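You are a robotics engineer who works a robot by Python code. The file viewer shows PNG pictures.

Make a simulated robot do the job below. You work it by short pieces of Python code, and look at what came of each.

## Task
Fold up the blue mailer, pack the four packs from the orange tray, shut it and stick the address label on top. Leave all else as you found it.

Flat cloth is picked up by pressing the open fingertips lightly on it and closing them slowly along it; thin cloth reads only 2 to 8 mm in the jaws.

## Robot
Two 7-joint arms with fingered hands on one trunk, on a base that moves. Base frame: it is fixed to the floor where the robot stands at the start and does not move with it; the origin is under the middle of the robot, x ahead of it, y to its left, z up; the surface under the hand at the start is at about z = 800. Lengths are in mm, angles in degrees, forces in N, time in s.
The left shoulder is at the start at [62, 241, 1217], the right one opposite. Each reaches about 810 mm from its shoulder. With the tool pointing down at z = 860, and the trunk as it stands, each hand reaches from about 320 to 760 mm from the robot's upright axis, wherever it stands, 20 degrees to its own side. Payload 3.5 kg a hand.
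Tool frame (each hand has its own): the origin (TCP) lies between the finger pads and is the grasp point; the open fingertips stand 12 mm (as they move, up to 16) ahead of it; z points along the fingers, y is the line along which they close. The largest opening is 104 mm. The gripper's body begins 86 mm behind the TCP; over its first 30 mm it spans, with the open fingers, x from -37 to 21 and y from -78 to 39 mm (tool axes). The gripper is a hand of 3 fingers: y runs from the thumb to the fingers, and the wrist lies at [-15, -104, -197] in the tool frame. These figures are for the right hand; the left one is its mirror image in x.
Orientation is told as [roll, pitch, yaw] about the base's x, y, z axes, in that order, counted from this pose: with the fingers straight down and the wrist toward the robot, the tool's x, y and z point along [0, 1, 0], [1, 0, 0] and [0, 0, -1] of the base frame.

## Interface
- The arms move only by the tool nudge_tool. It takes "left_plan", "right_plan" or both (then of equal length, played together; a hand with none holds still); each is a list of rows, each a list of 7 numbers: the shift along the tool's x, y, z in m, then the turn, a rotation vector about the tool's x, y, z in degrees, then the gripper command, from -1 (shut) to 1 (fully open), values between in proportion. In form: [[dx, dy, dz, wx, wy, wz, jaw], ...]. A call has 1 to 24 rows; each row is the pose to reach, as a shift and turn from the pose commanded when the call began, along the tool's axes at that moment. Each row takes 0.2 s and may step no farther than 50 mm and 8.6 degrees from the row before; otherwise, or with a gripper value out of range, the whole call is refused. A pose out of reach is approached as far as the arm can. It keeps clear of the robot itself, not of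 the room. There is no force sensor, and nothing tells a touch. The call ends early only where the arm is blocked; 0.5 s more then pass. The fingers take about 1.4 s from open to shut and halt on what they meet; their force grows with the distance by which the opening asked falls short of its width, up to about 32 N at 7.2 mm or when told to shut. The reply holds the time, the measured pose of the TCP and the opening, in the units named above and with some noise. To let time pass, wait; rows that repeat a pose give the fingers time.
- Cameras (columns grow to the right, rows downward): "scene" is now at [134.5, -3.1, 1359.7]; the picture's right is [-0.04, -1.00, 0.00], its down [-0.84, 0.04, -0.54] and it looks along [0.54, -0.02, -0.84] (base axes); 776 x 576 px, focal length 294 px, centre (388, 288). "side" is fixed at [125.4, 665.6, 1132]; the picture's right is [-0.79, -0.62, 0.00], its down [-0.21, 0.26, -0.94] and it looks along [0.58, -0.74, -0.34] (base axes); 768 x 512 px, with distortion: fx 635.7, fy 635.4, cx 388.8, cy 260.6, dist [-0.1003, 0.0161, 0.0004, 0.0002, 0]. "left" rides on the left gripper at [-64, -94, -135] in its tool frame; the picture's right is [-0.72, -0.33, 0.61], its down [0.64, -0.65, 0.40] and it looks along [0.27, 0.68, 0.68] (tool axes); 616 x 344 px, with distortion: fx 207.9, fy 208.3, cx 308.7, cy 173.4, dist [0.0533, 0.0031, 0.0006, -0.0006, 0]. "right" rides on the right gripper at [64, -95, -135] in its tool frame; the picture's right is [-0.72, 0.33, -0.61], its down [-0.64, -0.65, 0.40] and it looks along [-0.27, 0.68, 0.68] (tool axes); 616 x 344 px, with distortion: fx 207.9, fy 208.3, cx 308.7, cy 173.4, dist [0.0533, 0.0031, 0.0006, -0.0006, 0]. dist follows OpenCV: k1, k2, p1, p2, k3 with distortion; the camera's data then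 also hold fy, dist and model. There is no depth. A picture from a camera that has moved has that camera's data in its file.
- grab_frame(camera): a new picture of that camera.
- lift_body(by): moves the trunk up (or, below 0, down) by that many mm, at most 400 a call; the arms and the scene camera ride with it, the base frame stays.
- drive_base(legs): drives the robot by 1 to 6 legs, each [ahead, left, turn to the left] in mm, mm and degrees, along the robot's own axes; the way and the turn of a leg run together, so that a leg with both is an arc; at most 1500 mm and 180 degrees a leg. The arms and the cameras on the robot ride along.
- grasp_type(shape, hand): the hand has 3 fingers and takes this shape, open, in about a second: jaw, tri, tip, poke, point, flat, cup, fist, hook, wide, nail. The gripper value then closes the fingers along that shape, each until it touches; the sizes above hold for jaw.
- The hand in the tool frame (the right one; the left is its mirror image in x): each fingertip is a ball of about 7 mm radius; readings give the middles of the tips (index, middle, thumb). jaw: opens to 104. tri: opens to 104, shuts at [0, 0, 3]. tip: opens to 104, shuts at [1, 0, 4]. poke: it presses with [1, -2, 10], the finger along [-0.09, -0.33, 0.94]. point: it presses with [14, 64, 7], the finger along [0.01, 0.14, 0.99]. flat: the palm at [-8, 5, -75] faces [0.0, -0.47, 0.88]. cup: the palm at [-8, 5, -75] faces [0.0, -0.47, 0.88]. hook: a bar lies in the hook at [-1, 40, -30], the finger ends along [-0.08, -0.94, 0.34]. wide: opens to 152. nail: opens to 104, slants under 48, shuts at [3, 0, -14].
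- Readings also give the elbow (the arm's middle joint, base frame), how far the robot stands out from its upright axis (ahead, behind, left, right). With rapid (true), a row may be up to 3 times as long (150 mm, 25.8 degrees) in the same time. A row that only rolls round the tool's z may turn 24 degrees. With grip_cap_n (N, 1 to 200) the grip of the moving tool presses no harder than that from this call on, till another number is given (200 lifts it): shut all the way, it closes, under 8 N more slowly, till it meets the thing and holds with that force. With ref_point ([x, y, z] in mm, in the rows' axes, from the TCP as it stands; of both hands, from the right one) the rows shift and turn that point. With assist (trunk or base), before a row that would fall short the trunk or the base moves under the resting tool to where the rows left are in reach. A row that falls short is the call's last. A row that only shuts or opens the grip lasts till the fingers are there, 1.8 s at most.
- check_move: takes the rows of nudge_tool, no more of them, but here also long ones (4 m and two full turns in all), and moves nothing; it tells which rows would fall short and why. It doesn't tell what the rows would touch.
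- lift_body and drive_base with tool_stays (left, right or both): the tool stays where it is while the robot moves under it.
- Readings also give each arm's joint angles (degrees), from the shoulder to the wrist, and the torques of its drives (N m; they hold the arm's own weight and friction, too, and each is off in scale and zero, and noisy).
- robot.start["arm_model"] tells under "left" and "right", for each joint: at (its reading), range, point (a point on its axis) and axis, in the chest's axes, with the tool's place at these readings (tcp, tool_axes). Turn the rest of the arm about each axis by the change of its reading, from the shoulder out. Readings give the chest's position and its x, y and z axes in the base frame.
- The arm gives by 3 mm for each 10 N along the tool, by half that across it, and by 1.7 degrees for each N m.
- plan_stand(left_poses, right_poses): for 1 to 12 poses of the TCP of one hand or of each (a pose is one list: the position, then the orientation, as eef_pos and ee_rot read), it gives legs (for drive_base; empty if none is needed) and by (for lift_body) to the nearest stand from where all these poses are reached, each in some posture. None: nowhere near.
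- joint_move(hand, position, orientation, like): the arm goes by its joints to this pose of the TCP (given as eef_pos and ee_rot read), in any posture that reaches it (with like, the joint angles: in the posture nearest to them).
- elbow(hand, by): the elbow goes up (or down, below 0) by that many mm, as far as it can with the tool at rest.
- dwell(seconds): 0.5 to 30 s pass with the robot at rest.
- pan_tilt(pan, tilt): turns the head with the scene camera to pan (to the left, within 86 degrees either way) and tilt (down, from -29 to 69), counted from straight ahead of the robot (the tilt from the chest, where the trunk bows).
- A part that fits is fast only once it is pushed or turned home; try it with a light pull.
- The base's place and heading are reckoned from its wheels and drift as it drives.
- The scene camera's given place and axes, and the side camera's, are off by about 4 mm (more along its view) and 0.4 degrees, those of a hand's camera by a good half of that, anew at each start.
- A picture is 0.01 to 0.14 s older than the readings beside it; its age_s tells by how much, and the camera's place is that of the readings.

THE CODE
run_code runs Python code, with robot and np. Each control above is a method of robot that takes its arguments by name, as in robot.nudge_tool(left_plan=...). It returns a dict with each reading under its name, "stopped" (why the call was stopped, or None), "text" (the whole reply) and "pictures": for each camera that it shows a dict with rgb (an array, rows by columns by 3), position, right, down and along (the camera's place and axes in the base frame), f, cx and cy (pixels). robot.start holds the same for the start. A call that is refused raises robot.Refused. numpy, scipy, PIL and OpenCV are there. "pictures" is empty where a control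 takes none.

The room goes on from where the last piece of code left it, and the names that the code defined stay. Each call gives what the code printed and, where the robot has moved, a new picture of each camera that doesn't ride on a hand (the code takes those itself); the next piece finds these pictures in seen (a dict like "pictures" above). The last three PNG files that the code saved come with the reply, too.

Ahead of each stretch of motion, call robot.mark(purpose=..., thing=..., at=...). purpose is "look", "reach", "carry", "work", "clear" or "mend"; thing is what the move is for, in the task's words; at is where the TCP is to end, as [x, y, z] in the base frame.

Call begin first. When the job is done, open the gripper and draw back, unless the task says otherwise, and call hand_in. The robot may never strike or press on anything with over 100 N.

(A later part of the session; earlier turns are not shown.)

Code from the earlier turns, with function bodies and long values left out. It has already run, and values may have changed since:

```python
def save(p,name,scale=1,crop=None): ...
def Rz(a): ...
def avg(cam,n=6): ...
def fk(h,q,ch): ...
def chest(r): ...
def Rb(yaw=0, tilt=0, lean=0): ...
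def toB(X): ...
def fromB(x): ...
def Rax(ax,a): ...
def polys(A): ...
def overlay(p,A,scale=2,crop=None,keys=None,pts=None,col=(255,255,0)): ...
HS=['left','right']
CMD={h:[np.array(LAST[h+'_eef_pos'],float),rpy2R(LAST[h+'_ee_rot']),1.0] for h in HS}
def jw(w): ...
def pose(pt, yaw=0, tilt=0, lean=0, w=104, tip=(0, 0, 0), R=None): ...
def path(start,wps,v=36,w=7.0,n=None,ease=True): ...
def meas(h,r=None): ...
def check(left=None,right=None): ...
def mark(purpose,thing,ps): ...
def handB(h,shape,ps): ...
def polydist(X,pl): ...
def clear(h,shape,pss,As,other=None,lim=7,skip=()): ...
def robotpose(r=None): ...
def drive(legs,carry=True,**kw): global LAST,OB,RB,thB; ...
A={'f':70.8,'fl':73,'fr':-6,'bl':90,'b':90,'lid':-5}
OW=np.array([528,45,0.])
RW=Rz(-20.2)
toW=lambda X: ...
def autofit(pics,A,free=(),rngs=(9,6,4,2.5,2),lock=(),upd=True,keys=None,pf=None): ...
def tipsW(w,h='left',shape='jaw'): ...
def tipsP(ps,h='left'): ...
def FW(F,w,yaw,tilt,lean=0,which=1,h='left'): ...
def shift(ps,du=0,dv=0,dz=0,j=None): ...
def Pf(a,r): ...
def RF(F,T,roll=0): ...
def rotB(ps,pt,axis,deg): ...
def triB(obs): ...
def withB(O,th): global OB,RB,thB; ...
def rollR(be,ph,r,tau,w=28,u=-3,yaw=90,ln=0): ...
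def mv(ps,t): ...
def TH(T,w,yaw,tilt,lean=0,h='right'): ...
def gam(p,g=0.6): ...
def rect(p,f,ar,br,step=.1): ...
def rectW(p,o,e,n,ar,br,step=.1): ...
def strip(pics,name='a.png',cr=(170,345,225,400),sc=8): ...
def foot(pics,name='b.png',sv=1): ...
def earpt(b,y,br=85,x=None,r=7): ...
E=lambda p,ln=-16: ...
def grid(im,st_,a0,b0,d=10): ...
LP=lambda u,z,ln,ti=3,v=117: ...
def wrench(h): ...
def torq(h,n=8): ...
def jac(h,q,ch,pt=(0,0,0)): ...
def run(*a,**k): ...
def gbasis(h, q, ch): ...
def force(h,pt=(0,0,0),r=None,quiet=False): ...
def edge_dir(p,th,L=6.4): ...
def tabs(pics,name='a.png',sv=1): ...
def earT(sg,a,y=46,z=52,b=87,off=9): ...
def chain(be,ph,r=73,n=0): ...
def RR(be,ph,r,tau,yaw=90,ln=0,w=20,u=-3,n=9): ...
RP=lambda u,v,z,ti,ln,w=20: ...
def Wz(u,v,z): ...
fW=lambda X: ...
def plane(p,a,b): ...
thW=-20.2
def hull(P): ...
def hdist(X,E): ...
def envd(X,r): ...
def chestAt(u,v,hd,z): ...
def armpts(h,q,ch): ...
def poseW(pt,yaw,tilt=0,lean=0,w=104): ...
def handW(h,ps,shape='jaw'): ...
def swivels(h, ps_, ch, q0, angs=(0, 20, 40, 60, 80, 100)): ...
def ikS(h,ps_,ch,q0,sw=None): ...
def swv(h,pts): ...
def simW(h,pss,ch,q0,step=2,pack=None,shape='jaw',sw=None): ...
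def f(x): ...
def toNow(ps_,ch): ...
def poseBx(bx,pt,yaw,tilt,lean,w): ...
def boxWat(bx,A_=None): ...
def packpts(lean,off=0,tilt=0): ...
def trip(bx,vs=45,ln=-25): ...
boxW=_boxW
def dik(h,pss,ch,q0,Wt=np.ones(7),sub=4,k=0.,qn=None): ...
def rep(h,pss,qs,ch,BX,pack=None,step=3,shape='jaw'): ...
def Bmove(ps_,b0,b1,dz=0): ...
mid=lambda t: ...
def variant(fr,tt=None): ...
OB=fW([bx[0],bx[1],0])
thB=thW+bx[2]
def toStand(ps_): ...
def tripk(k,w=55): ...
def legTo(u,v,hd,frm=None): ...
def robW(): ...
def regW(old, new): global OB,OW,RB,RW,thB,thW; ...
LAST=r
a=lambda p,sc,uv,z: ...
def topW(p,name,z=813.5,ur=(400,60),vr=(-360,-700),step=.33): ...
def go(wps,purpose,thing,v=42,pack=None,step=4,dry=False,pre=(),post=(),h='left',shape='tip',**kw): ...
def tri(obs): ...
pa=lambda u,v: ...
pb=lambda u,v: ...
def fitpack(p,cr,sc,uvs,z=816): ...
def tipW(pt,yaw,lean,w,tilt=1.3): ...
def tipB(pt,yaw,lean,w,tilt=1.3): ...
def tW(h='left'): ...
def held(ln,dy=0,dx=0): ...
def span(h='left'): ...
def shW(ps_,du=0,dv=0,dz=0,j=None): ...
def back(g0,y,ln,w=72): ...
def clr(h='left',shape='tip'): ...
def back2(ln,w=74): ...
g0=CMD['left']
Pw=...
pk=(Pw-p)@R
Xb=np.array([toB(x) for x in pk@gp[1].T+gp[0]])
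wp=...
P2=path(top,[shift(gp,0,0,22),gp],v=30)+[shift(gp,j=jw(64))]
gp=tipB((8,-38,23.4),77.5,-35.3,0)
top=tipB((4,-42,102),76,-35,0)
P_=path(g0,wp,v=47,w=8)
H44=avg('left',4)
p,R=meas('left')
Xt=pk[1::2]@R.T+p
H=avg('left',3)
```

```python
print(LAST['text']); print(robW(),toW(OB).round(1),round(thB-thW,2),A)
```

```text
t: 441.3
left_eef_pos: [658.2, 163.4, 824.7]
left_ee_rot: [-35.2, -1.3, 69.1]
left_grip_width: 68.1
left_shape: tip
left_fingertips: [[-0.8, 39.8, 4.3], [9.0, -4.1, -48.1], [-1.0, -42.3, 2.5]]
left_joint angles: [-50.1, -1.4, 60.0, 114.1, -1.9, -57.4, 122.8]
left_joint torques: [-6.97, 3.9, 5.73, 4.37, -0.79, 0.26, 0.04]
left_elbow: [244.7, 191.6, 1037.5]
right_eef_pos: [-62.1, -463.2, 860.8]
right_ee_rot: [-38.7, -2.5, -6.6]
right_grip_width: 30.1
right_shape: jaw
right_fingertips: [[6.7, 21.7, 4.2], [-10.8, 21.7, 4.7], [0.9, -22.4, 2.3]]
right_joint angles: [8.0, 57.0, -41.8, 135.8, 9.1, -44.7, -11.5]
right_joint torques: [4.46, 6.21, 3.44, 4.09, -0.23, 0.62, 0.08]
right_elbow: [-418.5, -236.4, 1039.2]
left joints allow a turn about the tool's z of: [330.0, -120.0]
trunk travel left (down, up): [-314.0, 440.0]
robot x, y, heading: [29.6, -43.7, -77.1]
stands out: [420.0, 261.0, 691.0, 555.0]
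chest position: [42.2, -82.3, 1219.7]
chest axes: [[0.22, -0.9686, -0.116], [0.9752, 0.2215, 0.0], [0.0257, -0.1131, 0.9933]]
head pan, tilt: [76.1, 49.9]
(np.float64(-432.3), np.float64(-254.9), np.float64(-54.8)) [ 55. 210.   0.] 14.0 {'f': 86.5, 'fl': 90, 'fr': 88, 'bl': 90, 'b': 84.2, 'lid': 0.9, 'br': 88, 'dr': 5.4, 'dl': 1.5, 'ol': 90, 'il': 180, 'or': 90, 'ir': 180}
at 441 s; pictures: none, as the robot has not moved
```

```python
def lidF(A_):
    b=np.radians(A_['b']);L=np.radians(A_['b']+A_['lid'])
    return np.array([76+75*np.cos(b),0,1.5+75*np.sin(b)]),np.array([np.cos(L),0,np.sin(L)]),np.array([-np.sin(L),0,np.cos(L)])
def LPt(A_,s,v,n): o,S_,N_=lidF(A_);return o+s*S_+n*N_+[0,v,0]
def dpart(h,ps_,A_,key,names,shape='jaw'):
    X,r_,nm=handB(h,shape,ps_);m=np.isin(nm,names);return (polydist(X[m],polys(A_)[key])-r_[m]).min()-1.5
TH_=('thumbtip','thumb','thumbbase');FI=('indextip','index','middletip','middle')
def mirR(h,yaw,tilt,lean): return (yaw,tilt,lean) if h=='right' else (-yaw,tilt,-lean)
SV={'right':-1,'left':1}
def flapPt(A_,h,al,s,w,m):
    a=np.radians(al);return LPt(A_,s,SV[h]*(109.5+w*np.cos(a)-m*np.sin(a)),w*np.sin(a)+m*np.cos(a))
def O1(h,al,psi,w_,m_,g=37,s=92,lean=62,A_=None):
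    A_=A_ or A;y,t,l=mirR(h,psi,0,lean);return TH(flapPt(A_,h,al,s,w_,m_),g,y,t,l,h)
for al,psi,w_,m_ in [(0,120,60,-13),(25,95,60,-13),(50,72,60,-13),(75,72,57,-9),(100,72,55,-8.8)]:
    h='right';ps_=O1(h,al,psi,w_,m_);A_={**A,'dr':al,'tuck':48}
    print(al,'thumb-flap',round(dpart(h,ps_,A_,'dr',TH_),1),'fing-flap',round(dpart(h,ps_,A_,'dr',FI),1),'fing-lid',round(dpart(h,ps_,A_,'lid',FI),1),'wrist',(toB(ps_[0]+ps_[1]@[-15,-104,-197])).round(),end=' ');clear(h,'jaw',[ps_],A_,lim=12,skip=('dr','lid'));print()
def corner(h,lam,al,sT,wT,roll,yaw=15,lean=58,g=52,A_=None):
    A_={**(A_ or A)};A_['lid']=180-lam-A_['b'];y,t,l=mirR(h,yaw,0,lean);R=Rax([0,-1,0],roll)@Rb(y,t,l)
    return pose(flapPt(A_,h,al,sT,wT,-8.8),w=g,R=R,tip=tipsW(g,h)[2]),A_
for lam,sT,wT,roll in [(95,105,52,0),(75,107,50,8),(55,110,44,16),(33,114,34,25)]:
    ps_,A_=corner('right',lam,95,sT,wT,roll);A_.update(dr=95,dl=95,tuck=48);o,S_,N_=lidF(A_);T=tipsP(ps_,'right')
    print(lam,'tips s,v,n',[[round((t-o)@S_),round(t[1]),round((t-o)@N_)] for t in T],'fing-lid',round(dpart('right',ps_,A_,'lid',FI),1),'wrist',(toB(ps_[0]+ps_[1]@[-15,-104,-197])).round(),end=' ');clear('right','jaw',[ps_],A_,lim=12,skip=('dr','lid'));print()
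```

```text
0 thumb-flap 2.9 fing-flap -5.1 fing-lid -11.1 wrist [ 302. -145. 1047.] 
25 thumb-flap 2.9 fing-flap -5.7 fing-lid -10.5 wrist [ 267. -231. 1050.] 
50 thumb-flap 2.9 fing-flap -5.2 fing-lid -10.6 wrist [ 205. -288. 1052.] 
75 thumb-flap -1.1 fing-flap 8.1 fing-lid -10.4 wrist [ 189. -263. 1053.] 0 tuck:index 6

100 thumb-flap -1.3 fing-flap 25.9 fing-lid -11.0 wrist [ 186. -239. 1053.] 0 tuck:index 4

95 tips s,v,n [[115, -93, -11], [101, -102, -14], [105, -114, 53]] fing-lid 0.7 wrist [  19. -303. 1078.] 
75 tips s,v,n [[104, -93, -13], [89, -102, -14], [107, -114, 51]] fing-lid 3.4 wrist [ -27. -303. 1056.] 
55 tips s,v,n [[94, -93, -17], [79, -103, -15], [110, -114, 45]] fing-lid 5.0 wrist [ -63. -304. 1024.] 
33 tips s,v,n [[84, -94, -22], [71, -104, -16], [114, -115, 35]] fing-lid 6.4 wrist [ -90. -305.  984.]
at 441 s; pictures: none, as the robot has not moved
```

```python
def rf(h_pose,st_from=None):
    p,h=robotpose();return (Rz(-h)@(h_pose[0]-np.r_[p[:2],0])).round()
g0=CMD['left']
Lw=[shift(g0,-1,0,45),tipB((0,-60,108),72,-36,66),tipB((-5,-170,118),45,-40,66),tipW([118,-95,925],25,-43,66)]
L=path(g0,Lw,v=44)
p_,h_=robotpose();rp=[np.r_[p_[:2],0]+Rz(h_)@[415,-115,925],Rz(-14)@CMD['right'][1],CMD['right'][2]]
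R=path(CMD['right'],[rp],n=len(L))
c_=chest(LAST);ql=dik('left',L,c_,LAST['left_joint angles'],sub=2);qr=dik('right',R,c_,LAST['right_joint angles'],sub=2)
rep('left',L,ql,c_,boxW(),step=2,shape='tip');rep('right',R,qr,c_,boxW(),step=5);print(rf(L[-1]),rf(R[-1]))
def sweep(stands,PS,QS,shapes):
    p0_,h0=robotpose();c0=chest(LAST)
    for s in stands:
        T=Rz(thW+s[2]-h0);o=fW([s[0],s[1],0]);mv=lambda X:o+T@(X-np.r_[p0_[:2],0]);ch_=(mv(c0[0]),T@c0[1])
        for h in HS: rep(h,[[mv(PS[h][0]),T@PS[h][1],PS[h][2]]],[QS[h]],ch_,boxW(),shape=shapes[h])
sweep([(-447,-205,-45),(-462,-160,-35),(-478,-110,-25),(-463,-62,-15),(-450,-12,-5),(-447,38,5),(-448,85,14)],{'left':L[-1],'right':R[-1]},{'left':ql[-1],'right':qr[-1]},{'left':'tip','right':'jaw'});check(L,R)
```

```text
0 [ 70 175 849] [-53  -1  62 118   1 -60 122] e 0 sw 76 arm box 83 hand box 21
2 [ 69 142 913] [-62  -3  65 131  10 -60 118] e 0 sw 81 arm box 148 hand box 24
4 [ 79  88 918] [-64  -4  62 135  12 -50 113] e 3 sw 84 arm box 155 hand box 36
6 [ 92  33 921] [-64  -3  59 137  15 -41 106] e 8 sw 85 arm box 156 hand box 47
8 [103 -23 925] [-64   1  57 137  22 -35  96] e 14 sw 85 arm box 154 hand box 57
10 [114 -79 927] [-64   9  55 136  30 -29  87] e 17 sw 85 arm box 152 hand box 83
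11 [117 -93 927] [-64  11  55 136  33 -29  83] e 14 sw 85 arm box 152 hand box 89
0 [-355 -678  865] [  9  56 -42 136   9 -47 -11] e 0 sw 68 arm side 122 hand side 93
5 [-323 -669  893] [ 14  44 -44 139   5 -64 -11] e 0 sw 51 arm side 127 hand side 101
10 [-290 -661  922] [ 21  32 -47 139   0 -80 -10] e 0 sw 39 arm side 132 hand side 107
11 [-287 -660  925] [ 22  30 -47 139  -1 -82 -10] e 0 sw 38 arm side 133 hand side 107
[185. 542. 927.] [ 415. -115.  925.]
0 [ 67  48 927] [-64  11  55 136  33 -29  83] e 14 sw 85 arm box 152 hand box 48
0 [-235 -580  925] [ 22  30 -47 139  -1 -82 -10] e 0 sw 38 arm side 151 hand board 127
0 [  0 178 927] [-64  11  55 136  33 -29  83] e 14 sw 85 arm box 177 hand box 42
0 [-188 -492  925] [ 22  30 -47 139  -1 -82 -10] e 0 sw 38 arm side 174 hand board 84
0 [-82 303 927] [-64  11  55 136  33 -29  83] e 14 sw 85 arm box 220 hand box 47
0 [-150 -390  925] [ 22  30 -47 139  -1 -82 -10] e 0 sw 38 arm side 214 hand board 48
0 [-144  414  927] [-64  11  55 136  33 -29  83] e 14 sw 85 arm box 275 hand box 130
0 [ -92 -280  925] [ 22  30 -47 139  -1 -82 -10] e 0 sw 38 arm board 199 hand board 51
0 [-219  512  927] [-64  11  55 136  33 -29  83] e 14 sw 85 arm box 348 hand box 239
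0 [ -47 -163  925] [ 22  30 -47 139  -1 -82 -10] e 0 sw 38 arm board 176 hand board 147
0 [-310  594  927] [-64  11  55 136  33 -29  83] e 14 sw 85 arm box 430 hand box 355
0 [-24 -40 925] [ 22  30 -47 139  -1 -82 -10] e 0 sw 38 arm board 133 hand box 91
0 [-400  656  927] [-64  11  55 136  33 -29  83] e 14 sw 85 arm box 461 hand box 457
0 [-18  74 925] [ 22  30 -47 139  -1 -82 -10] e 0 sw 38 arm board 119 hand box 36
left 12 ['every row is in reach']
right 12 ['every row is in reach']
at 441 s; pictures: scene, side
```

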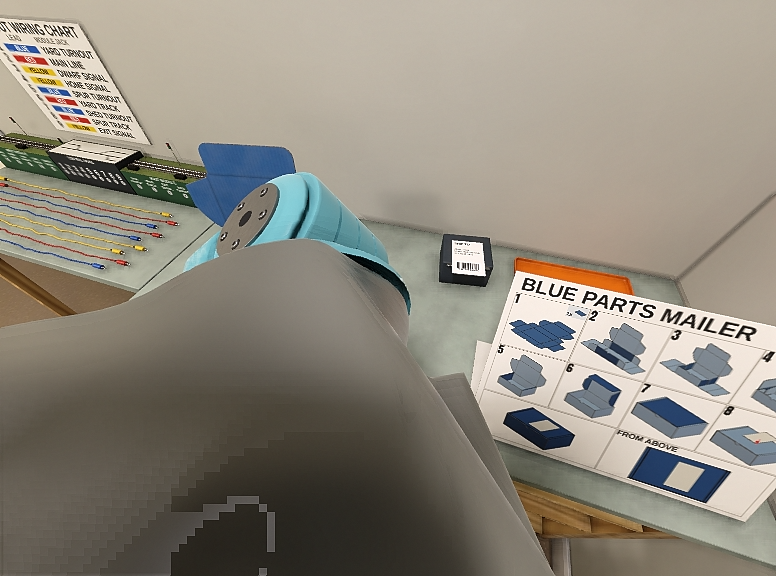

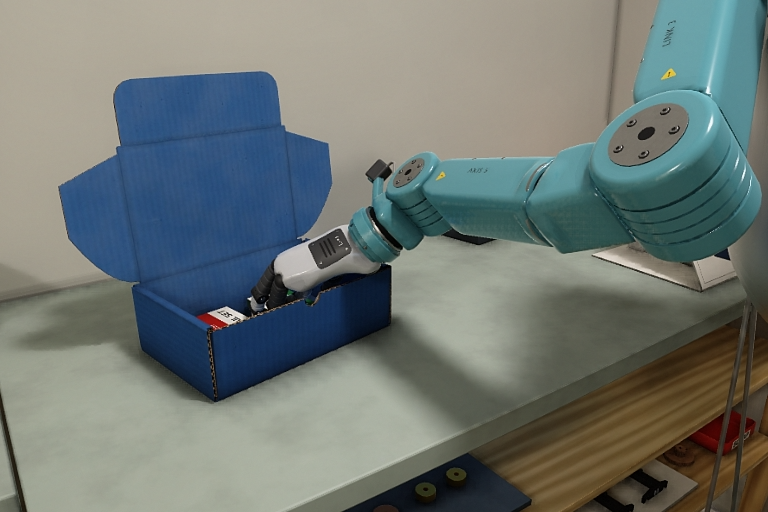

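```python
mark('clear','green pack',L);run(L,R)
H45=avg('left',4);save(H45,'l.png',2)
robot.mark(purpose='reach',thing='lid of the blue mailer',at=[float(x) for x in fromB([90,0,1080]).round()])
r=robot.pan_tilt(pan=0,tilt=42);LAST=r
l1=legTo(-478,-110,-25);l2=legTo(-450,84,14,frm=(fW([-478,-110,0]),thW-25));print(l1,l2)
drive([l1,l2],carry=False);print(robW())
```

```text
["left joints allow a turn about the tool's z of: [10.0, -120.0]", "right joints allow a turn about the tool's z of: [60.0, -260.0]"]
t 444.3
left tcp [ -12.1 -308.7  125.2] err [ 1.1  0.3 -2.2] rot [-0.   0.   0.1] w 68.1 tips [[27.7, -304.5, 123.5], [-24.1, -272.1, 153.4], [-53.1, -319.3, 123.1]] q [-66.0, 10.0, 54.0, 135.0, 33.0, -28.0, 83.0]
right tcp [-541.5 -763.6  125.1] err [ 0.8 -1.9  0.1] rot [-0.  -0.1  0.1] w 30.1 tips [[-519.4, -765.8, 118.6], [-522.9, -779.3, 129.2], [-563.4, -759.6, 121.7]] q [22.0, 30.0, -47.0, 139.0, -0.0, -82.0, -10.0]
[-129.43509454165914, 82.85651625847431, 29.779431542434423] [9.458561703087048, 199.62201473024743, 39.0]
stopped None [144.9, 282.1, -5.6]
(np.float64(-449.4), np.float64(90.2), np.float64(16.7))
at 450 s; pictures: scene, side, l.png
```

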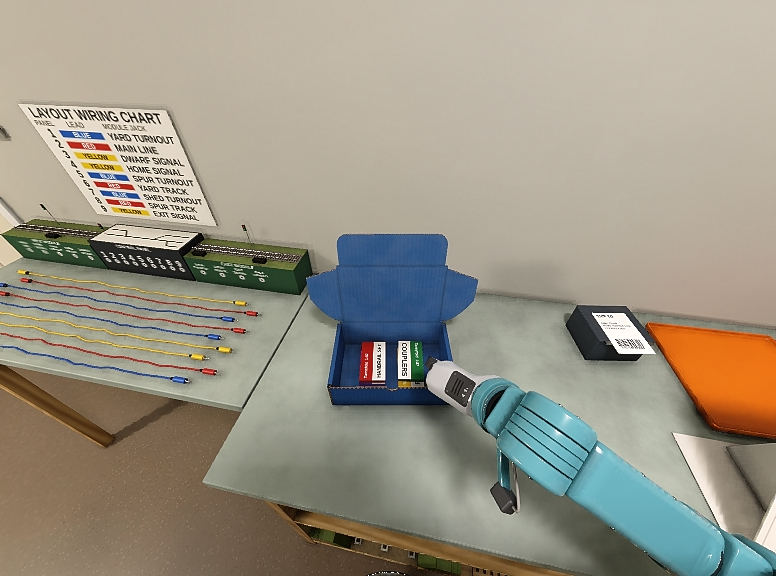

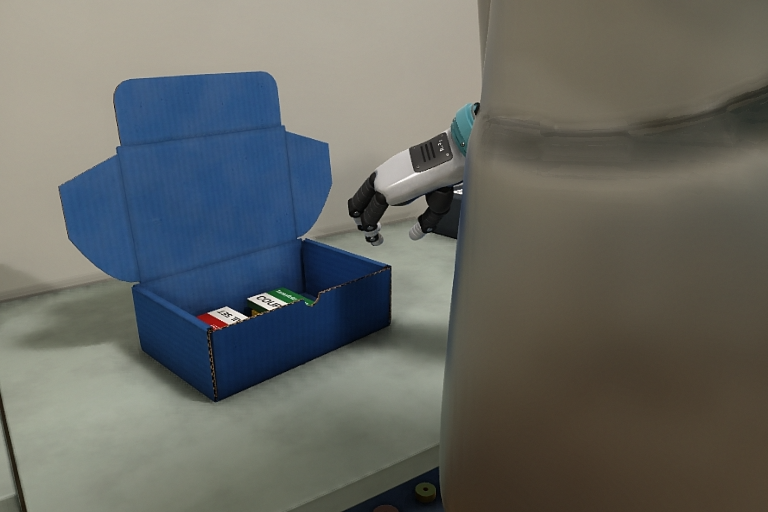

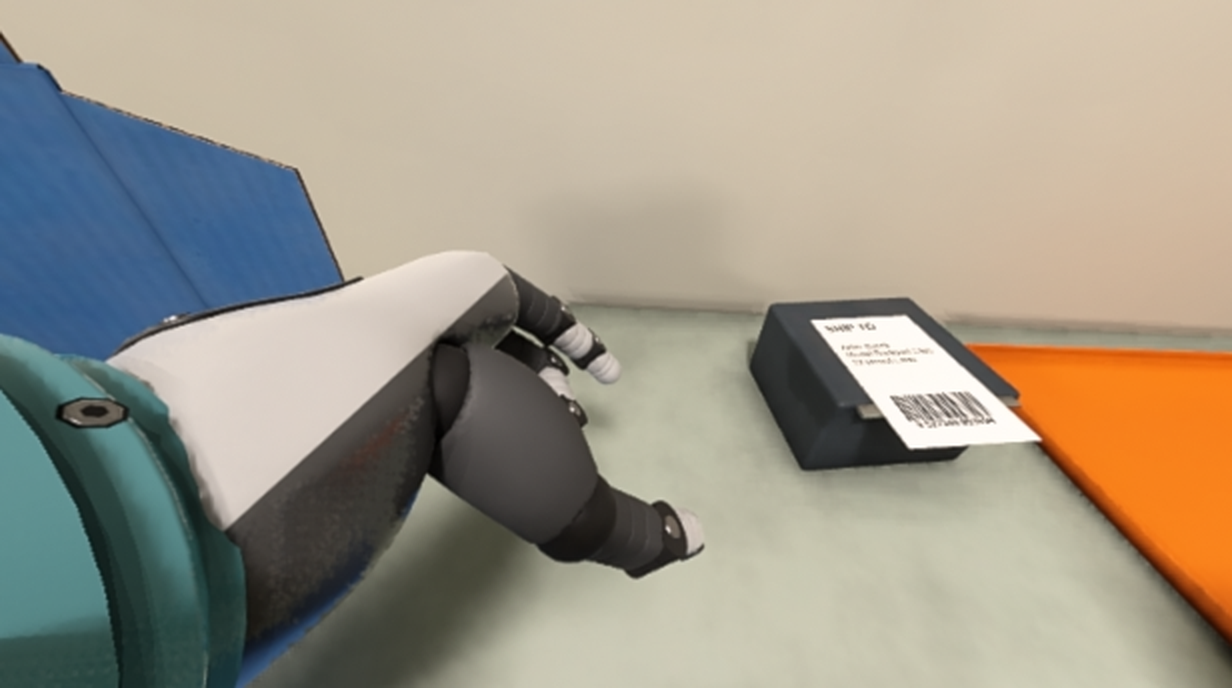

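```python
S46=avg('scene',8);R46=avg('right',6)
OBo,thBo=OB.copy(),thB;Wold=(OW.copy(),thW)
p_,h_=robotpose();T=Rz(2.6);OB=np.r_[p_[:2],0]+T@(OB-np.r_[p_[:2],0]);thB+=2.6;RB=Rz(thB)
A['b']=83.2
autofit([S46],A,free=('b',),keys=('lid','tuck','dl','dr','floor'),upd=True)
save(overlay(S46,A,4.5,(290,220,490,420)),'a.png');save(overlay(R46,A,2.3),'b.png')
print('disp',a(S46,1,(585,359),801),a(S46,1,(638,360),801),'foot',a(S46,1,(672.5,433),802),toW(OB),thB-thW)
```

```text
auto [-7.4  0.9  0.2] {'b': 83.1} n 128 med 0.15
B [652.9 226.3   0. ] -5.57
disp [ 206.  -189.7] [ 238.5 -307.1] foot [  70.2 -317.7] [ 41.70284368 231.5453599    0.        ] 16.753330009737823
at 450 s; pictures: a.png, b.png
```

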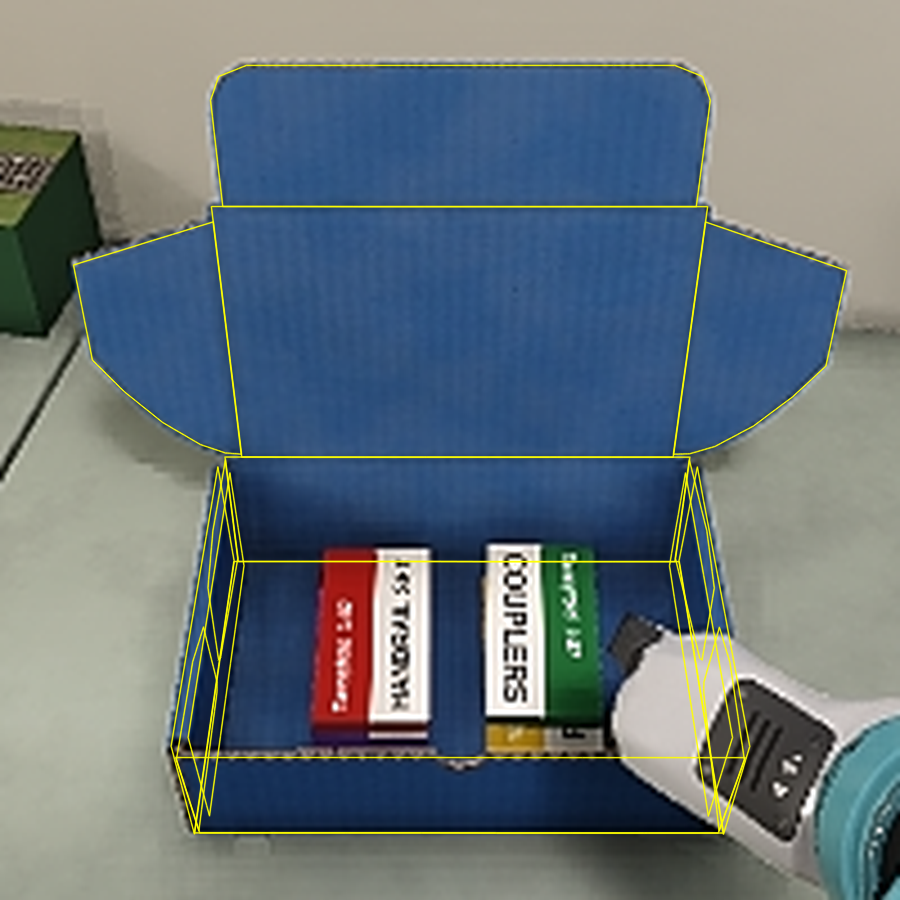

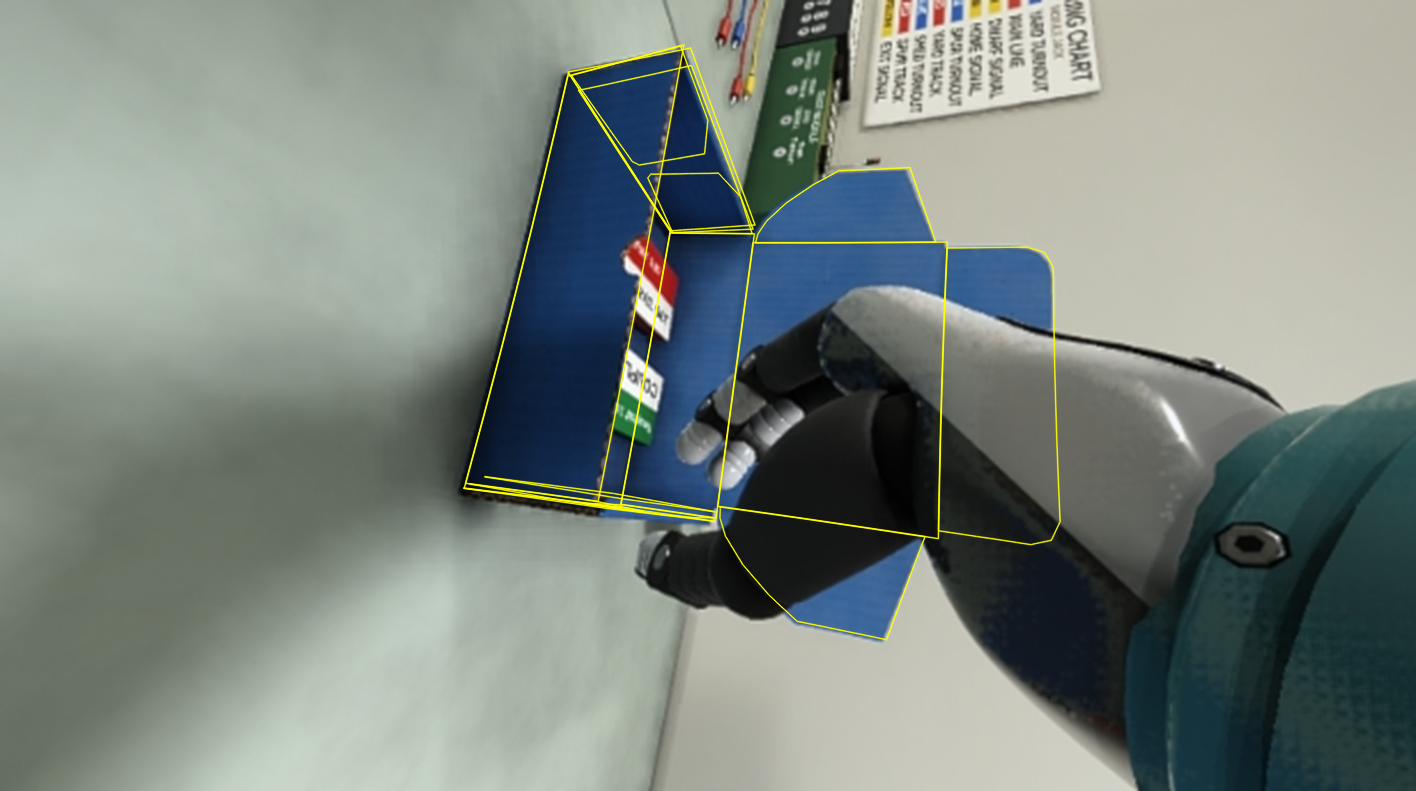

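```python
thW=thB-14;RW=Rz(thW);OW=OB-RW@[55,210,0];print(robW(),a(S46,1,(585,359),801),a(S46,1,(672.5,433),802))
A['f']=87.5
def thetaFor(ps_,A_,h='right',lo=-30,hi=130):
    for th in np.arange(lo,hi,1.):
        X,r_,nm=handB(h,'jaw',ps_);m=np.isin(nm,FI);pl=polys({**A_,'tuck':th})['tuck']
        d=(polydist(X[m],pl)-r_[m]).min()-1.5
        if d<0: last=th
        elif 'last' in locals(): return last
    return None
for g_,tl,sT in [(58,68,137),(58,72,137),(58,80,137),(58,92,137),(50,62,141),(50,66,141),(50,75,141),(50,88,141),(44,58,143),(44,62,143),(44,85,143)]:
    ps_=TH(LPt(A,sT,-25,8.8),g_,0,tl,0,'right');o,S_,N_=lidF(A);T=tipsP(ps_,'right')
    print(g_,tl,sT,'finger s,n',[(round((t-o)@S_),round((t-o)@N_)) for t in T[:2]],'tuck',thetaFor(ps_,A),'thumb-lid',round(dpart('right',ps_,A,'lid',TH_),1))
```

```text
(np.float64(-442.3), np.float64(92.4), np.float64(14.0)) [ 198.9 -218.7] [  57. -340.]
58 68 137 finger s,n [(207, -12), (207, -12)] tuck 19.0 thumb-lid -1.3
58 72 137 finger s,n [(208, -7), (208, -7)] tuck 23.0 thumb-lid -1.3
58 80 137 finger s,n [(210, 3), (210, 3)] tuck 29.0 thumb-lid -1.3
58 92 137 finger s,n [(209, 18), (209, 19)] tuck 38.0 thumb-lid -1.3
50 62 141 finger s,n [(201, -16), (201, -16)] tuck 16.0 thumb-lid -1.3
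50 66 141 finger s,n [(203, -12), (203, -12)] tuck 20.0 thumb-lid -1.3
50 75 141 finger s,n [(205, -2), (205, -2)] tuck 28.0 thumb-lid -1.3
50 88 141 finger s,n [(206, 13), (206, 13)] tuck 39.0 thumb-lid -1.3
44 58 143 finger s,n [(196, -18), (196, -18)] tuck 19.0 thumb-lid -1.3
44 62 143 finger s,n [(197, -14), (198, -14)] tuck 22.0 thumb-lid -1.3
44 85 143 finger s,n [(202, 9), (202, 9)] tuck 39.0 thumb-lid -1.3
at 450 s; pictures: none, as the robot has not moved
```

```python
from scipy.optimize import brentq
GT,VT=60,-20
def tuckPath(A_,ths):
    out=[]
    for th in ths:
        At={**A_,'tuck':th}
        if th<=36:
            mk=lambda tl:TH(LPt(A_,140,VT,10),GT,0,tl,0,'right')
            tl=100.
            while dpart('right',mk(tl),At,'tuck',FI)<.5 and tl>30: tl-=2   # in front of or through the tuck
            tls=np.arange(40,104,.5);d=np.array([dpart('right',mk(t),At,'tuck',FI) for t in tls]);tl=tls[np.argmax(d<0)];out.append((th,tl,mk(tl)));tl36=tl
        else:
            tl=np.interp(th,[36,55,85],[tl36,tl36-4,74]);Rb_=np.interp(th,[36,55,85],[67,62,58])
            mk=lambda ph:FW(LPt(A_,149+Rb_*np.cos(np.radians(ph)),VT,Rb_*np.sin(np.radians(ph))),GT,0,tl,0,.5,'right')
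            phs=np.arange(th-35,th+5,.5);d=np.array([dpart('right',mk(p),At,'tuck',FI) for p in phs]);out.append((th,tl,mk(phs[np.argmax(d<0)])))
    return out
TP=tuckPath(A,[0,6,12,18,24,30,36,45,55,65,75,85]);o,S_,N_=lidF(A)
for th,tl,ps_ in TP:
    T=tipsP(ps_,'right');print(th,round(tl,1),[(round((t-o)@S_),round((t-o)@N_)) for t in T[1:]],end=' ');clear('right','jaw',[ps_],{**A,'tuck':th},lim=14,skip=('tuck','lid'));print()
def V2(h,al,psi,g=0,w_=47,s=92,lean=58,A_=None,m=0):
    y,t,l=mirR(h,psi,0,lean);return pose(flapPt(A_ or A,h,al,s,w_,m),y,t,l,w=g,tip=(0,0,3.5))
t0=rotB(TP[0][2],LPt(A,140,VT,10),[0,-1,0],-3)
Rw=[pose((-25,-85,215),25,30,-18,w=55),shift(t0,-45,-5,30),shift(t0,-8,0,30),shift(t0,-3,0,6)]
R=path(CMD['right'],Rw,v=40);c_=chest(LAST)
qr=dik('right',R+[x[2] for x in TP],c_,LAST['right_joint angles'],sub=2);rep('right',R+[x[2] for x in TP],qr,c_,boxW(),step=2)
lpre=shift(V2('left',0,-20,34),-5,75,12)
L=path([CMD['left'][0],CMD['left'][1],1.],[shift(lpre,-110,90,-15),lpre],v=42);ql=dik('left',L,c_,LAST['left_joint angles'],sub=2);rep('left',L,ql,c_,boxW(),step=2);print(len(L),len(R))
```

```text
0 52.5 [(204, -29), (140, 10)] 
6 59.5 [(208, -21), (140, 10)] 
12 66.5 [(211, -13), (140, 10)] 
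18 74.0 [(214, -3), (140, 10)] 
24 82.5 [(215, 8), (140, 10)] 
30 92.0 [(214, 20), (140, 10)] 
36 99.5 [(212, 30), (140, 10)] 0 f:wrist -4

45 97.6 [(206, 31), (133, 14)] 0 f:wrist -1

55 95.5 [(195, 42), (121, 27)] 0 f:wrist 8

65 88.3 [(184, 50), (109, 45)] 
75 81.2 [(174, 54), (99, 58)] 
85 74.0 [(164, 56), (90, 70)] 
0 [-10  82 932] [ 21  29 -46 140  -2 -82  -8] e 0 sw 36 arm board 120 hand box 43
2 [  5  90 960] [ 20  25 -42 140  -5 -81   0] e 0 sw 31 arm board 131 hand box 66
4 [ 28 105 989] [ 21  19 -38 138  -9 -81   6] e 0 sw 26 arm board 150 hand box 86
6 [  54  124 1018] [ 23  12 -35 135 -14 -79  13] e 0 sw 20 arm board 177 hand box 82
8 [  84  164 1056] [ 26   2 -37 127 -27 -73  22] e 0 sw 14 arm box 185 hand box 51
10 [ 130  204 1077] [ 30  -5 -36 112 -39 -62  35] e 0 sw 10 arm box 161 hand box 6
12 [ 166  217 1053] [ 33  -6 -34 102 -41 -55  40] e 0 sw 10 arm box 140 hand box 5
14 [ 163  216 1050] [ 28  -5 -35 100 -56 -43  53] e 0 sw 9 arm box 123 hand box -2
16 [ 155  214 1054] [ 25  -3 -37  94 -90 -37  85] e 0 sw 10 arm box 84 hand box -7
18 [ 143  211 1054] [  31    3  -48   80 -116  -55  118] e 0 sw 24 arm box 19 hand box 1
20 [ 134  212 1047] [  33    3  -51   73 -122  -63  125] e 0 sw 28 arm box -6 hand box -1
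22 [ 108  205 1027] [  24    4  -49   86 -116  -54  114] e 0 sw 20 arm box 34 hand box 36
24 [  91  201 1010] [  14    1  -42  100 -100  -41   92] e 0 sw 7 arm box 84 hand box 48
0 [-375  656  929] [-64  13  54 136  36 -28  81] e 11 sw 85 arm box 457 hand box 431
2 [-300  628  938] [-63  24  51 136  40 -29  79] e 0 sw 85 arm box 457 hand box 374
4 [-226  598  946] [-58  37  45 134  44 -28  78] e 0 sw 83 arm box 435 hand box 318
6 [-152  567  954] [-50  54  37 128  50 -23  78] e 0 sw 84 arm box 395 hand box 265
8 [-79 535 962] [-34  76  16 118  58 -10  80] e 0 sw 96 arm box 356 hand box 205
10 [ -6 502 971] [ 28  75 -42 109  67 -11  73] e 0 sw 91 arm box 303 hand box 129
12 [ 66 468 979] [ 39  59 -42 101  59 -25  74] e 0 sw 73 arm box 228 hand box 66
13 [ 84 459 981] [ 41  55 -42  98  58 -27  73] e 0 sw 70 arm box 209 hand box 47
14 13
at 450 s; pictures: none, as the robot has not moved
```

```python
GT,VT=52,-60
def tuckPath(A_,ths,sT=141,th1=31):
    out=[]
    for th in ths:
        At={**A_,'tuck':th}
        if th<=th1:
            mk=lambda tl:TH(LPt(A_,sT,VT,10),GT,0,tl,0,'right')
            tls=np.arange(30,104,.5);d=np.array([dpart('right',mk(t),At,'tuck',FI) for t in tls]);tl=tls[np.argmax(d<0)];out.append((th,tl,mk(tl)));tl1=tl
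            Rb1=np.linalg.norm((tipsP(mk(tl),'right')[:2].mean(0)-LPt(A_,149,VT,0))[[0,2]])
        else:
            tl=np.interp(th,[th1,50,85],[tl1,tl1+1,68]);Rb_=np.interp(th,[th1,55,85],[Rb1,60,57])
            mk=lambda ph:FW(LPt(A_,149+Rb_*np.cos(np.radians(ph)),VT,Rb_*np.sin(np.radians(ph))),GT,0,tl,0,.5,'right')
            phs=np.arange(th-40,th+5,.5);d=np.array([dpart('right',mk(p),At,'tuck',FI) for p in phs]);out.append((th,tl,mk(phs[np.argmax(d<0)])))
    return out
TP=tuckPath(A,[0,6,12,18,24,30,38,47,56,66,76,85])
for th,tl,ps_ in TP:
    T=tipsP(ps_,'right');print(th,round(tl,1),[(round((t-o)@S_),round((t-o)@N_)) for t in T[1:]],end=' ');clear('right','jaw',[ps_],{**A,'tuck':th},lim=14,skip=('tuck','lid'));print()
t0=rotB(TP[0][2],LPt(A,141,VT,10),[0,-1,0],-3)
Rw=[pose((5,-95,215),25,25,-18,w=50),shift(t0,-55,-8,36),shift(t0,-10,0,38),shift(t0,-3,0,8)]
R=path(CMD['right'],Rw,v=36)
qr=dik('right',R+[x[2] for x in TP],c_,LAST['right_joint angles'],sub=2);rep('right',R+[x[2] for x in TP],qr,c_,boxW(),step=2);clear('right','jaw',R,A,lim=10)
L0=[CMD['left'][0],CMD['left'][1],1.]
p_,h_=robotpose()
for dz,sw0 in [(-45,None),(0,65)]:
    m1=[np.r_[p_[:2],0]+Rz(h_)@[345,470,935+dz],RB@Rb(45,0,-48),jw(50)]
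    L=path(L0,[m1,lpre],v=40);q0=np.array(LAST['left_joint angles']) if sw0 is None else ikS('left',L0,c_,np.array(LAST['left_joint angles']),sw0)[0]
    print(len(L),len(R),'elbow z',fk('left',q0,c_)[2][3][2].round());rep('left',L,dik('left',L,c_,q0,sub=2),c_,boxW(),step=2)
```

```text
0 41.0 [(190, -36), (141, 10)] 
6 48.0 [(195, -30), (141, 10)] 
12 58.5 [(201, -19), (141, 10)] 
18 65.0 [(204, -12), (141, 10)] 
24 72.0 [(206, -4), (141, 10)] 
30 79.0 [(208, 4), (141, 10)] 
38 79.4 [(204, 22), (137, 28)] 
47 79.8 [(197, 35), (131, 40)] 
56 77.9 [(190, 44), (124, 51)] 
66 74.5 [(182, 49), (116, 61)] 
76 71.1 [(172, 53), (107, 69)] 
85 68.0 [(163, 55), (99, 74)] 
0 [ -3  84 932] [ 22  29 -46 138  -1 -82  -8] e 0 sw 36 arm board 119 hand box 43
2 [ 30  97 962] [ 24  23 -40 135  -1 -82  -2] e 0 sw 32 arm board 131 hand box 66
4 [ 61 109 992] [ 27  17 -35 132  -3 -83   5] e 0 sw 26 arm board 151 hand box 75
6 [  90  123 1024] [ 30  10 -32 128  -8 -83  12] e 0 sw 21 arm board 178 hand box 47
8 [ 110  144 1063] [ 33   3 -31 124 -17 -82  20] e 0 sw 16 arm box 178 hand box 29
10 [ 154  170 1078] [ 38  -2 -30 113 -23 -75  27] e 0 sw 13 arm box 159 hand box 0
12 [ 178  179 1048] [ 38  -2 -30 105 -23 -67  30] e 0 sw 13 arm box 147 hand box 5
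14 [ 177  179 1044] [ 32   0 -31 106 -34 -55  38] e 0 sw 13 arm box 138 hand box -1
16 [ 168  176 1049] [ 23  -1 -30 103 -63 -34  59] e 0 sw 8 arm box 110 hand box -7
18 [ 160  174 1051] [  21    1  -33   95 -102  -33   99] e 0 sw 11 arm box 64 hand box -5
20 [ 129  169 1044] [  17    3  -35  100 -105  -36  100] e 0 sw 10 arm box 69 hand box 26
22 [ 111  165 1031] [ 11   0 -32 106 -98 -31  89] e 0 sw 3 arm box 90 hand box 41
24 [ 100  162 1015] [  6  -4 -30 110 -86 -27  73] e 0 sw -4 arm box 107 hand box 47
10 tuck:middletip -0
12 lid:thumbtip 5, tuck:thumbtip 5
16 13 elbow z 1117.0
0 [-378  662  921] [-64  14  53 133  35 -27  81] e 9 sw 86 arm box 457 hand box 436
2 [-312  654  901] [-63  28  47 127  40 -21  76] e 0 sw 90 arm box 457 hand box 399
4 [-248  640  891] [-62  44  40 120  46 -13  74] e 0 sw 96 arm box 455 hand box 359
6 [-185  619  891] [-54  56  32 116  48 -11  75] e 0 sw 96 arm box 418 hand box 314
8 [-121  592  899] [-37  62  19 114  47 -15  78] e 0 sw 89 arm box 373 hand box 267
10 [-58 558 915] [-13  65  -1 110  48 -18  79] e 0 sw 83 arm box 330 hand box 210
12 [  6 518 939] [ 12  61 -19 106  54 -25  73] e 0 sw 74 arm box 289 hand box 138
14 [ 69 471 972] [ 31  51 -28 100  58 -32  67] e 0 sw 62 arm box 225 hand box 66
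15 [ 84 459 981] [ 34  49 -30  98  59 -34  65] e 0 sw 60 arm box 209 hand box 47
15 13 elbow z 1037.0
0 [-377  662  928] [-48   3  62 134  52 -43  53] e 0 sw 65 arm box 457 hand box 436
2 [-308  654  930] [-46  15  57 130  59 -43  48] e 0 sw 64 arm box 457 hand box 399
4 [-240  638  934] [-42  28  50 125  67 -43  43] e 0 sw 64 arm box 457 hand box 357
6 [-173  614  939] [-32  36  41 122  66 -43  45] e 0 sw 60 arm box 425 hand box 310
8 [-105  583  947] [-19  42  28 119  62 -44  51] e 0 sw 56 arm box 378 hand box 261
10 [-36 545 958] [ -2  44  12 114  58 -46  54] e 0 sw 51 arm box 331 hand box 185
12 [ 33 498 970] [ 16  40  -2 106  56 -48  54] e 0 sw 43 arm box 265 hand box 108
14 [ 84 459 981] [ 27  34 -10  98  56 -49  51] e 0 sw 38 arm box 209 hand box 47
at 450 s; pictures: none, as the robot has not moved
```

```python
robot.mark(purpose='reach',thing='lid flaps of the blue mailer',at=[float(x) for x in t0[0].round()])
r=robot.grasp_type(shape='jaw',hand='left');LAST=r;CMD['left'][2]=1.0
Rw=[pose((5,-95,215),25,25,-18,w=52),shift(t0,-60,-8,44),shift(t0,-14,0,50),shift(t0,-4,0,30),shift(t0,-3,0,6)]
R=path(CMD['right'],Rw,v=34,n=16)
m1=[np.r_[p_[:2],0]+Rz(h_)@[345,470,890],RB@Rb(45,0,-48),jw(60)]
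L=path(CMD['left'],[m1,lpre],v=40,n=16);print(len(L),len(R))
clear('right','jaw',R,A,lim=10);clear('left','jaw',L,A,lim=20);check(L,R+[x[2] for x in TP][1::2]);
run(L,R,grip_cap_n=200)
S47=avg('scene',5);R47=avg('right',5);L47=avg('left',5)
save(np.vstack([overlay(R47,A,2),overlay(L47,A,2)]),'a.png');force('right')
```

```text
16 16
12 tuck:indextip 6
14 tuck:thumbtip 7
15 lid:thumbtip 5, tuck:thumbtip 5
left 16 ['every row is in reach']
right 22 ['every row is in reach']
["left joints allow a turn about the tool's z of: [20.0, -140.0]", "right joints allow a turn about the tool's z of: [110.0, -230.0]"]
t 455.8
left tcp [ 90.9 234.4 179.9] err [ 2.3  0.1 -1.4] rot [-0.   0.3  0.2] w 32.6 tips [[116.1, 236.2, 183.0], [111.6, 244.8, 169.0], [67.8, 223.3, 178.9]] q [30.0, 40.0, -17.0, 98.0, 57.0, -43.0, 57.0]
right tcp [114.5 -61.4 247.2] err [ 2.6 -1.4  0.9] rot [-0.2  0.2  0.2] w 50.7 tips [[142.0, -55.7, 263.9], [143.2, -72.3, 264.5], [90.5, -61.5, 224.0]] q [50.0, 14.0, -47.0, 105.0, -14.0, -74.0, 51.0]
right F on hand [ 2.  1. -0.] res [ 0.1  0.1  0.5  0.1  0.3 -0.  -0. ]
at 456 s; pictures: scene, side, a.png
```

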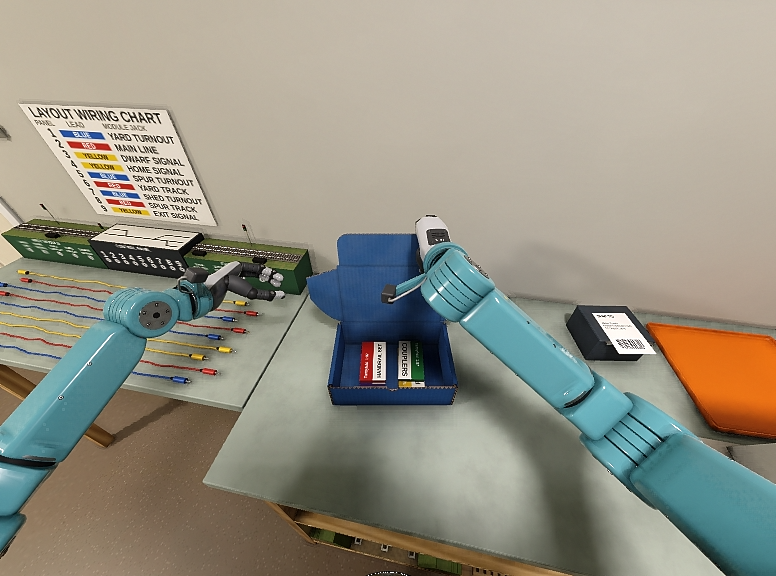

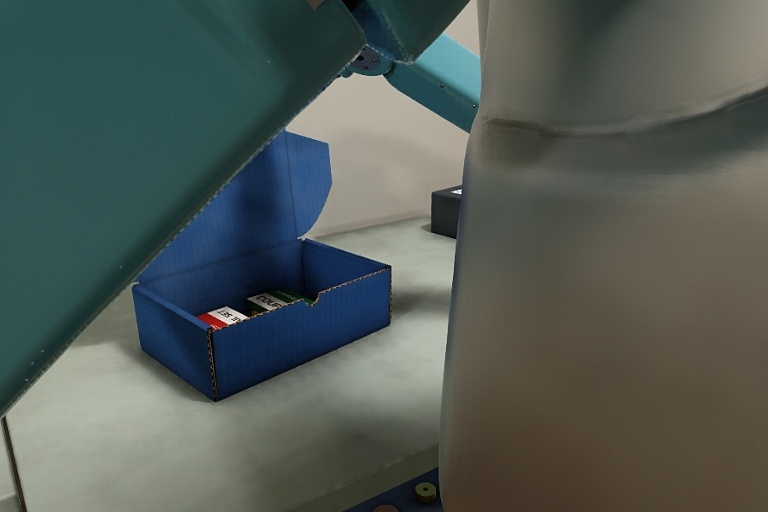

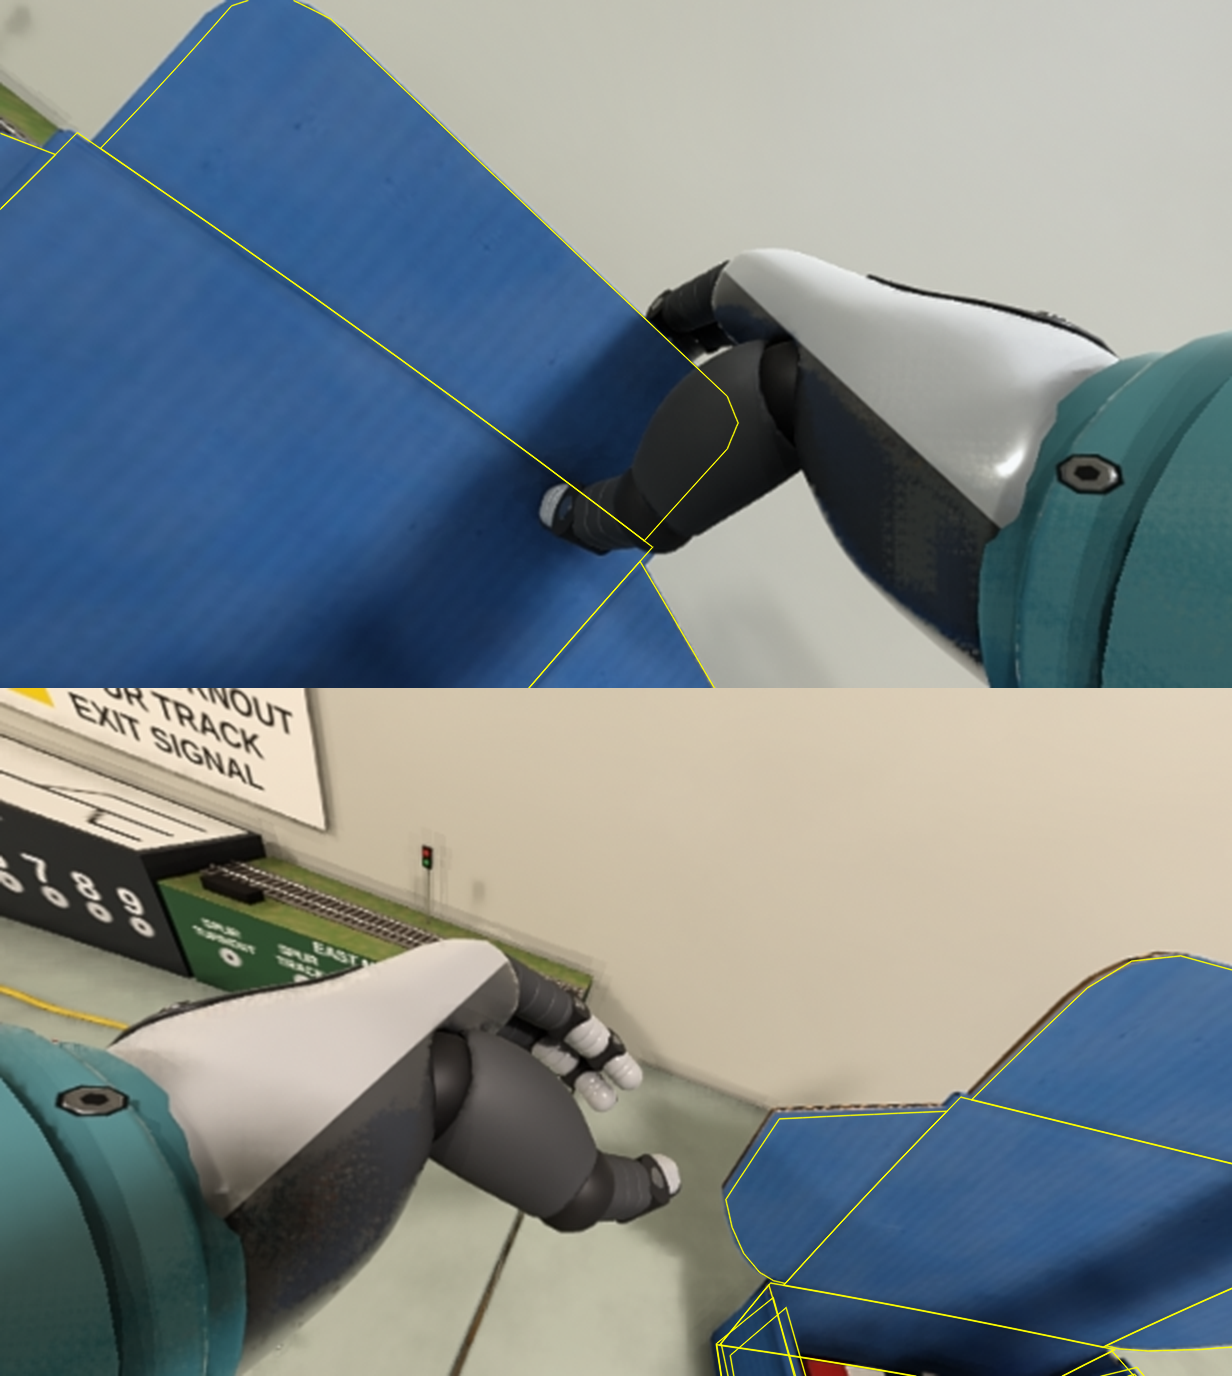

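```python
P1=path(CMD['right'],[shift(x[2],-1,0,0) for x in TP[:6]],w=6.0,v=20)
mark('work','tuck flap of the lid',P1);run(right=P1)
force('right');S48=avg('scene',4);L48=avg('left',4);R48=avg('right',4)
At={**A,'tuck':28}
save(np.vstack([overlay(R48,At,2),overlay(L48,At,2)]),'a.png');save(overlay(S48,At,4,(290,200,490,420)),'b.png')
```

```text
["right joints allow a turn about the tool's z of: [70.0, -310.0]"]
t 457.9
left tcp [ 91.1 235.  179.3] err [ 2.5  0.7 -2. ] rot [0.  0.2 0.2] w 32.6 tips [[116.4, 236.8, 182.5], [111.9, 245.4, 168.5], [68.1, 223.8, 178.3]] q [30.0, 40.0, -17.0, 98.0, 57.0, -43.0, 57.0]
right tcp [ 93.  -60.  251.6] err [0.4 0.  0.5] rot [0.2 0.7 0.7] w 45.6 tips [[102.1, -53.8, 280.1], [102.1, -70.9, 279.8], [89.2, -60.1, 225.4]] q [36.0, 17.0, -56.0, 96.0, -81.0, -55.0, 97.0]
right F on hand [-1.  1.  3.] res [-0.1  0.6  0.3  0.6  0.1  0.3 -0.1]
at 458 s; pictures: scene, side, a.png, b.png
```

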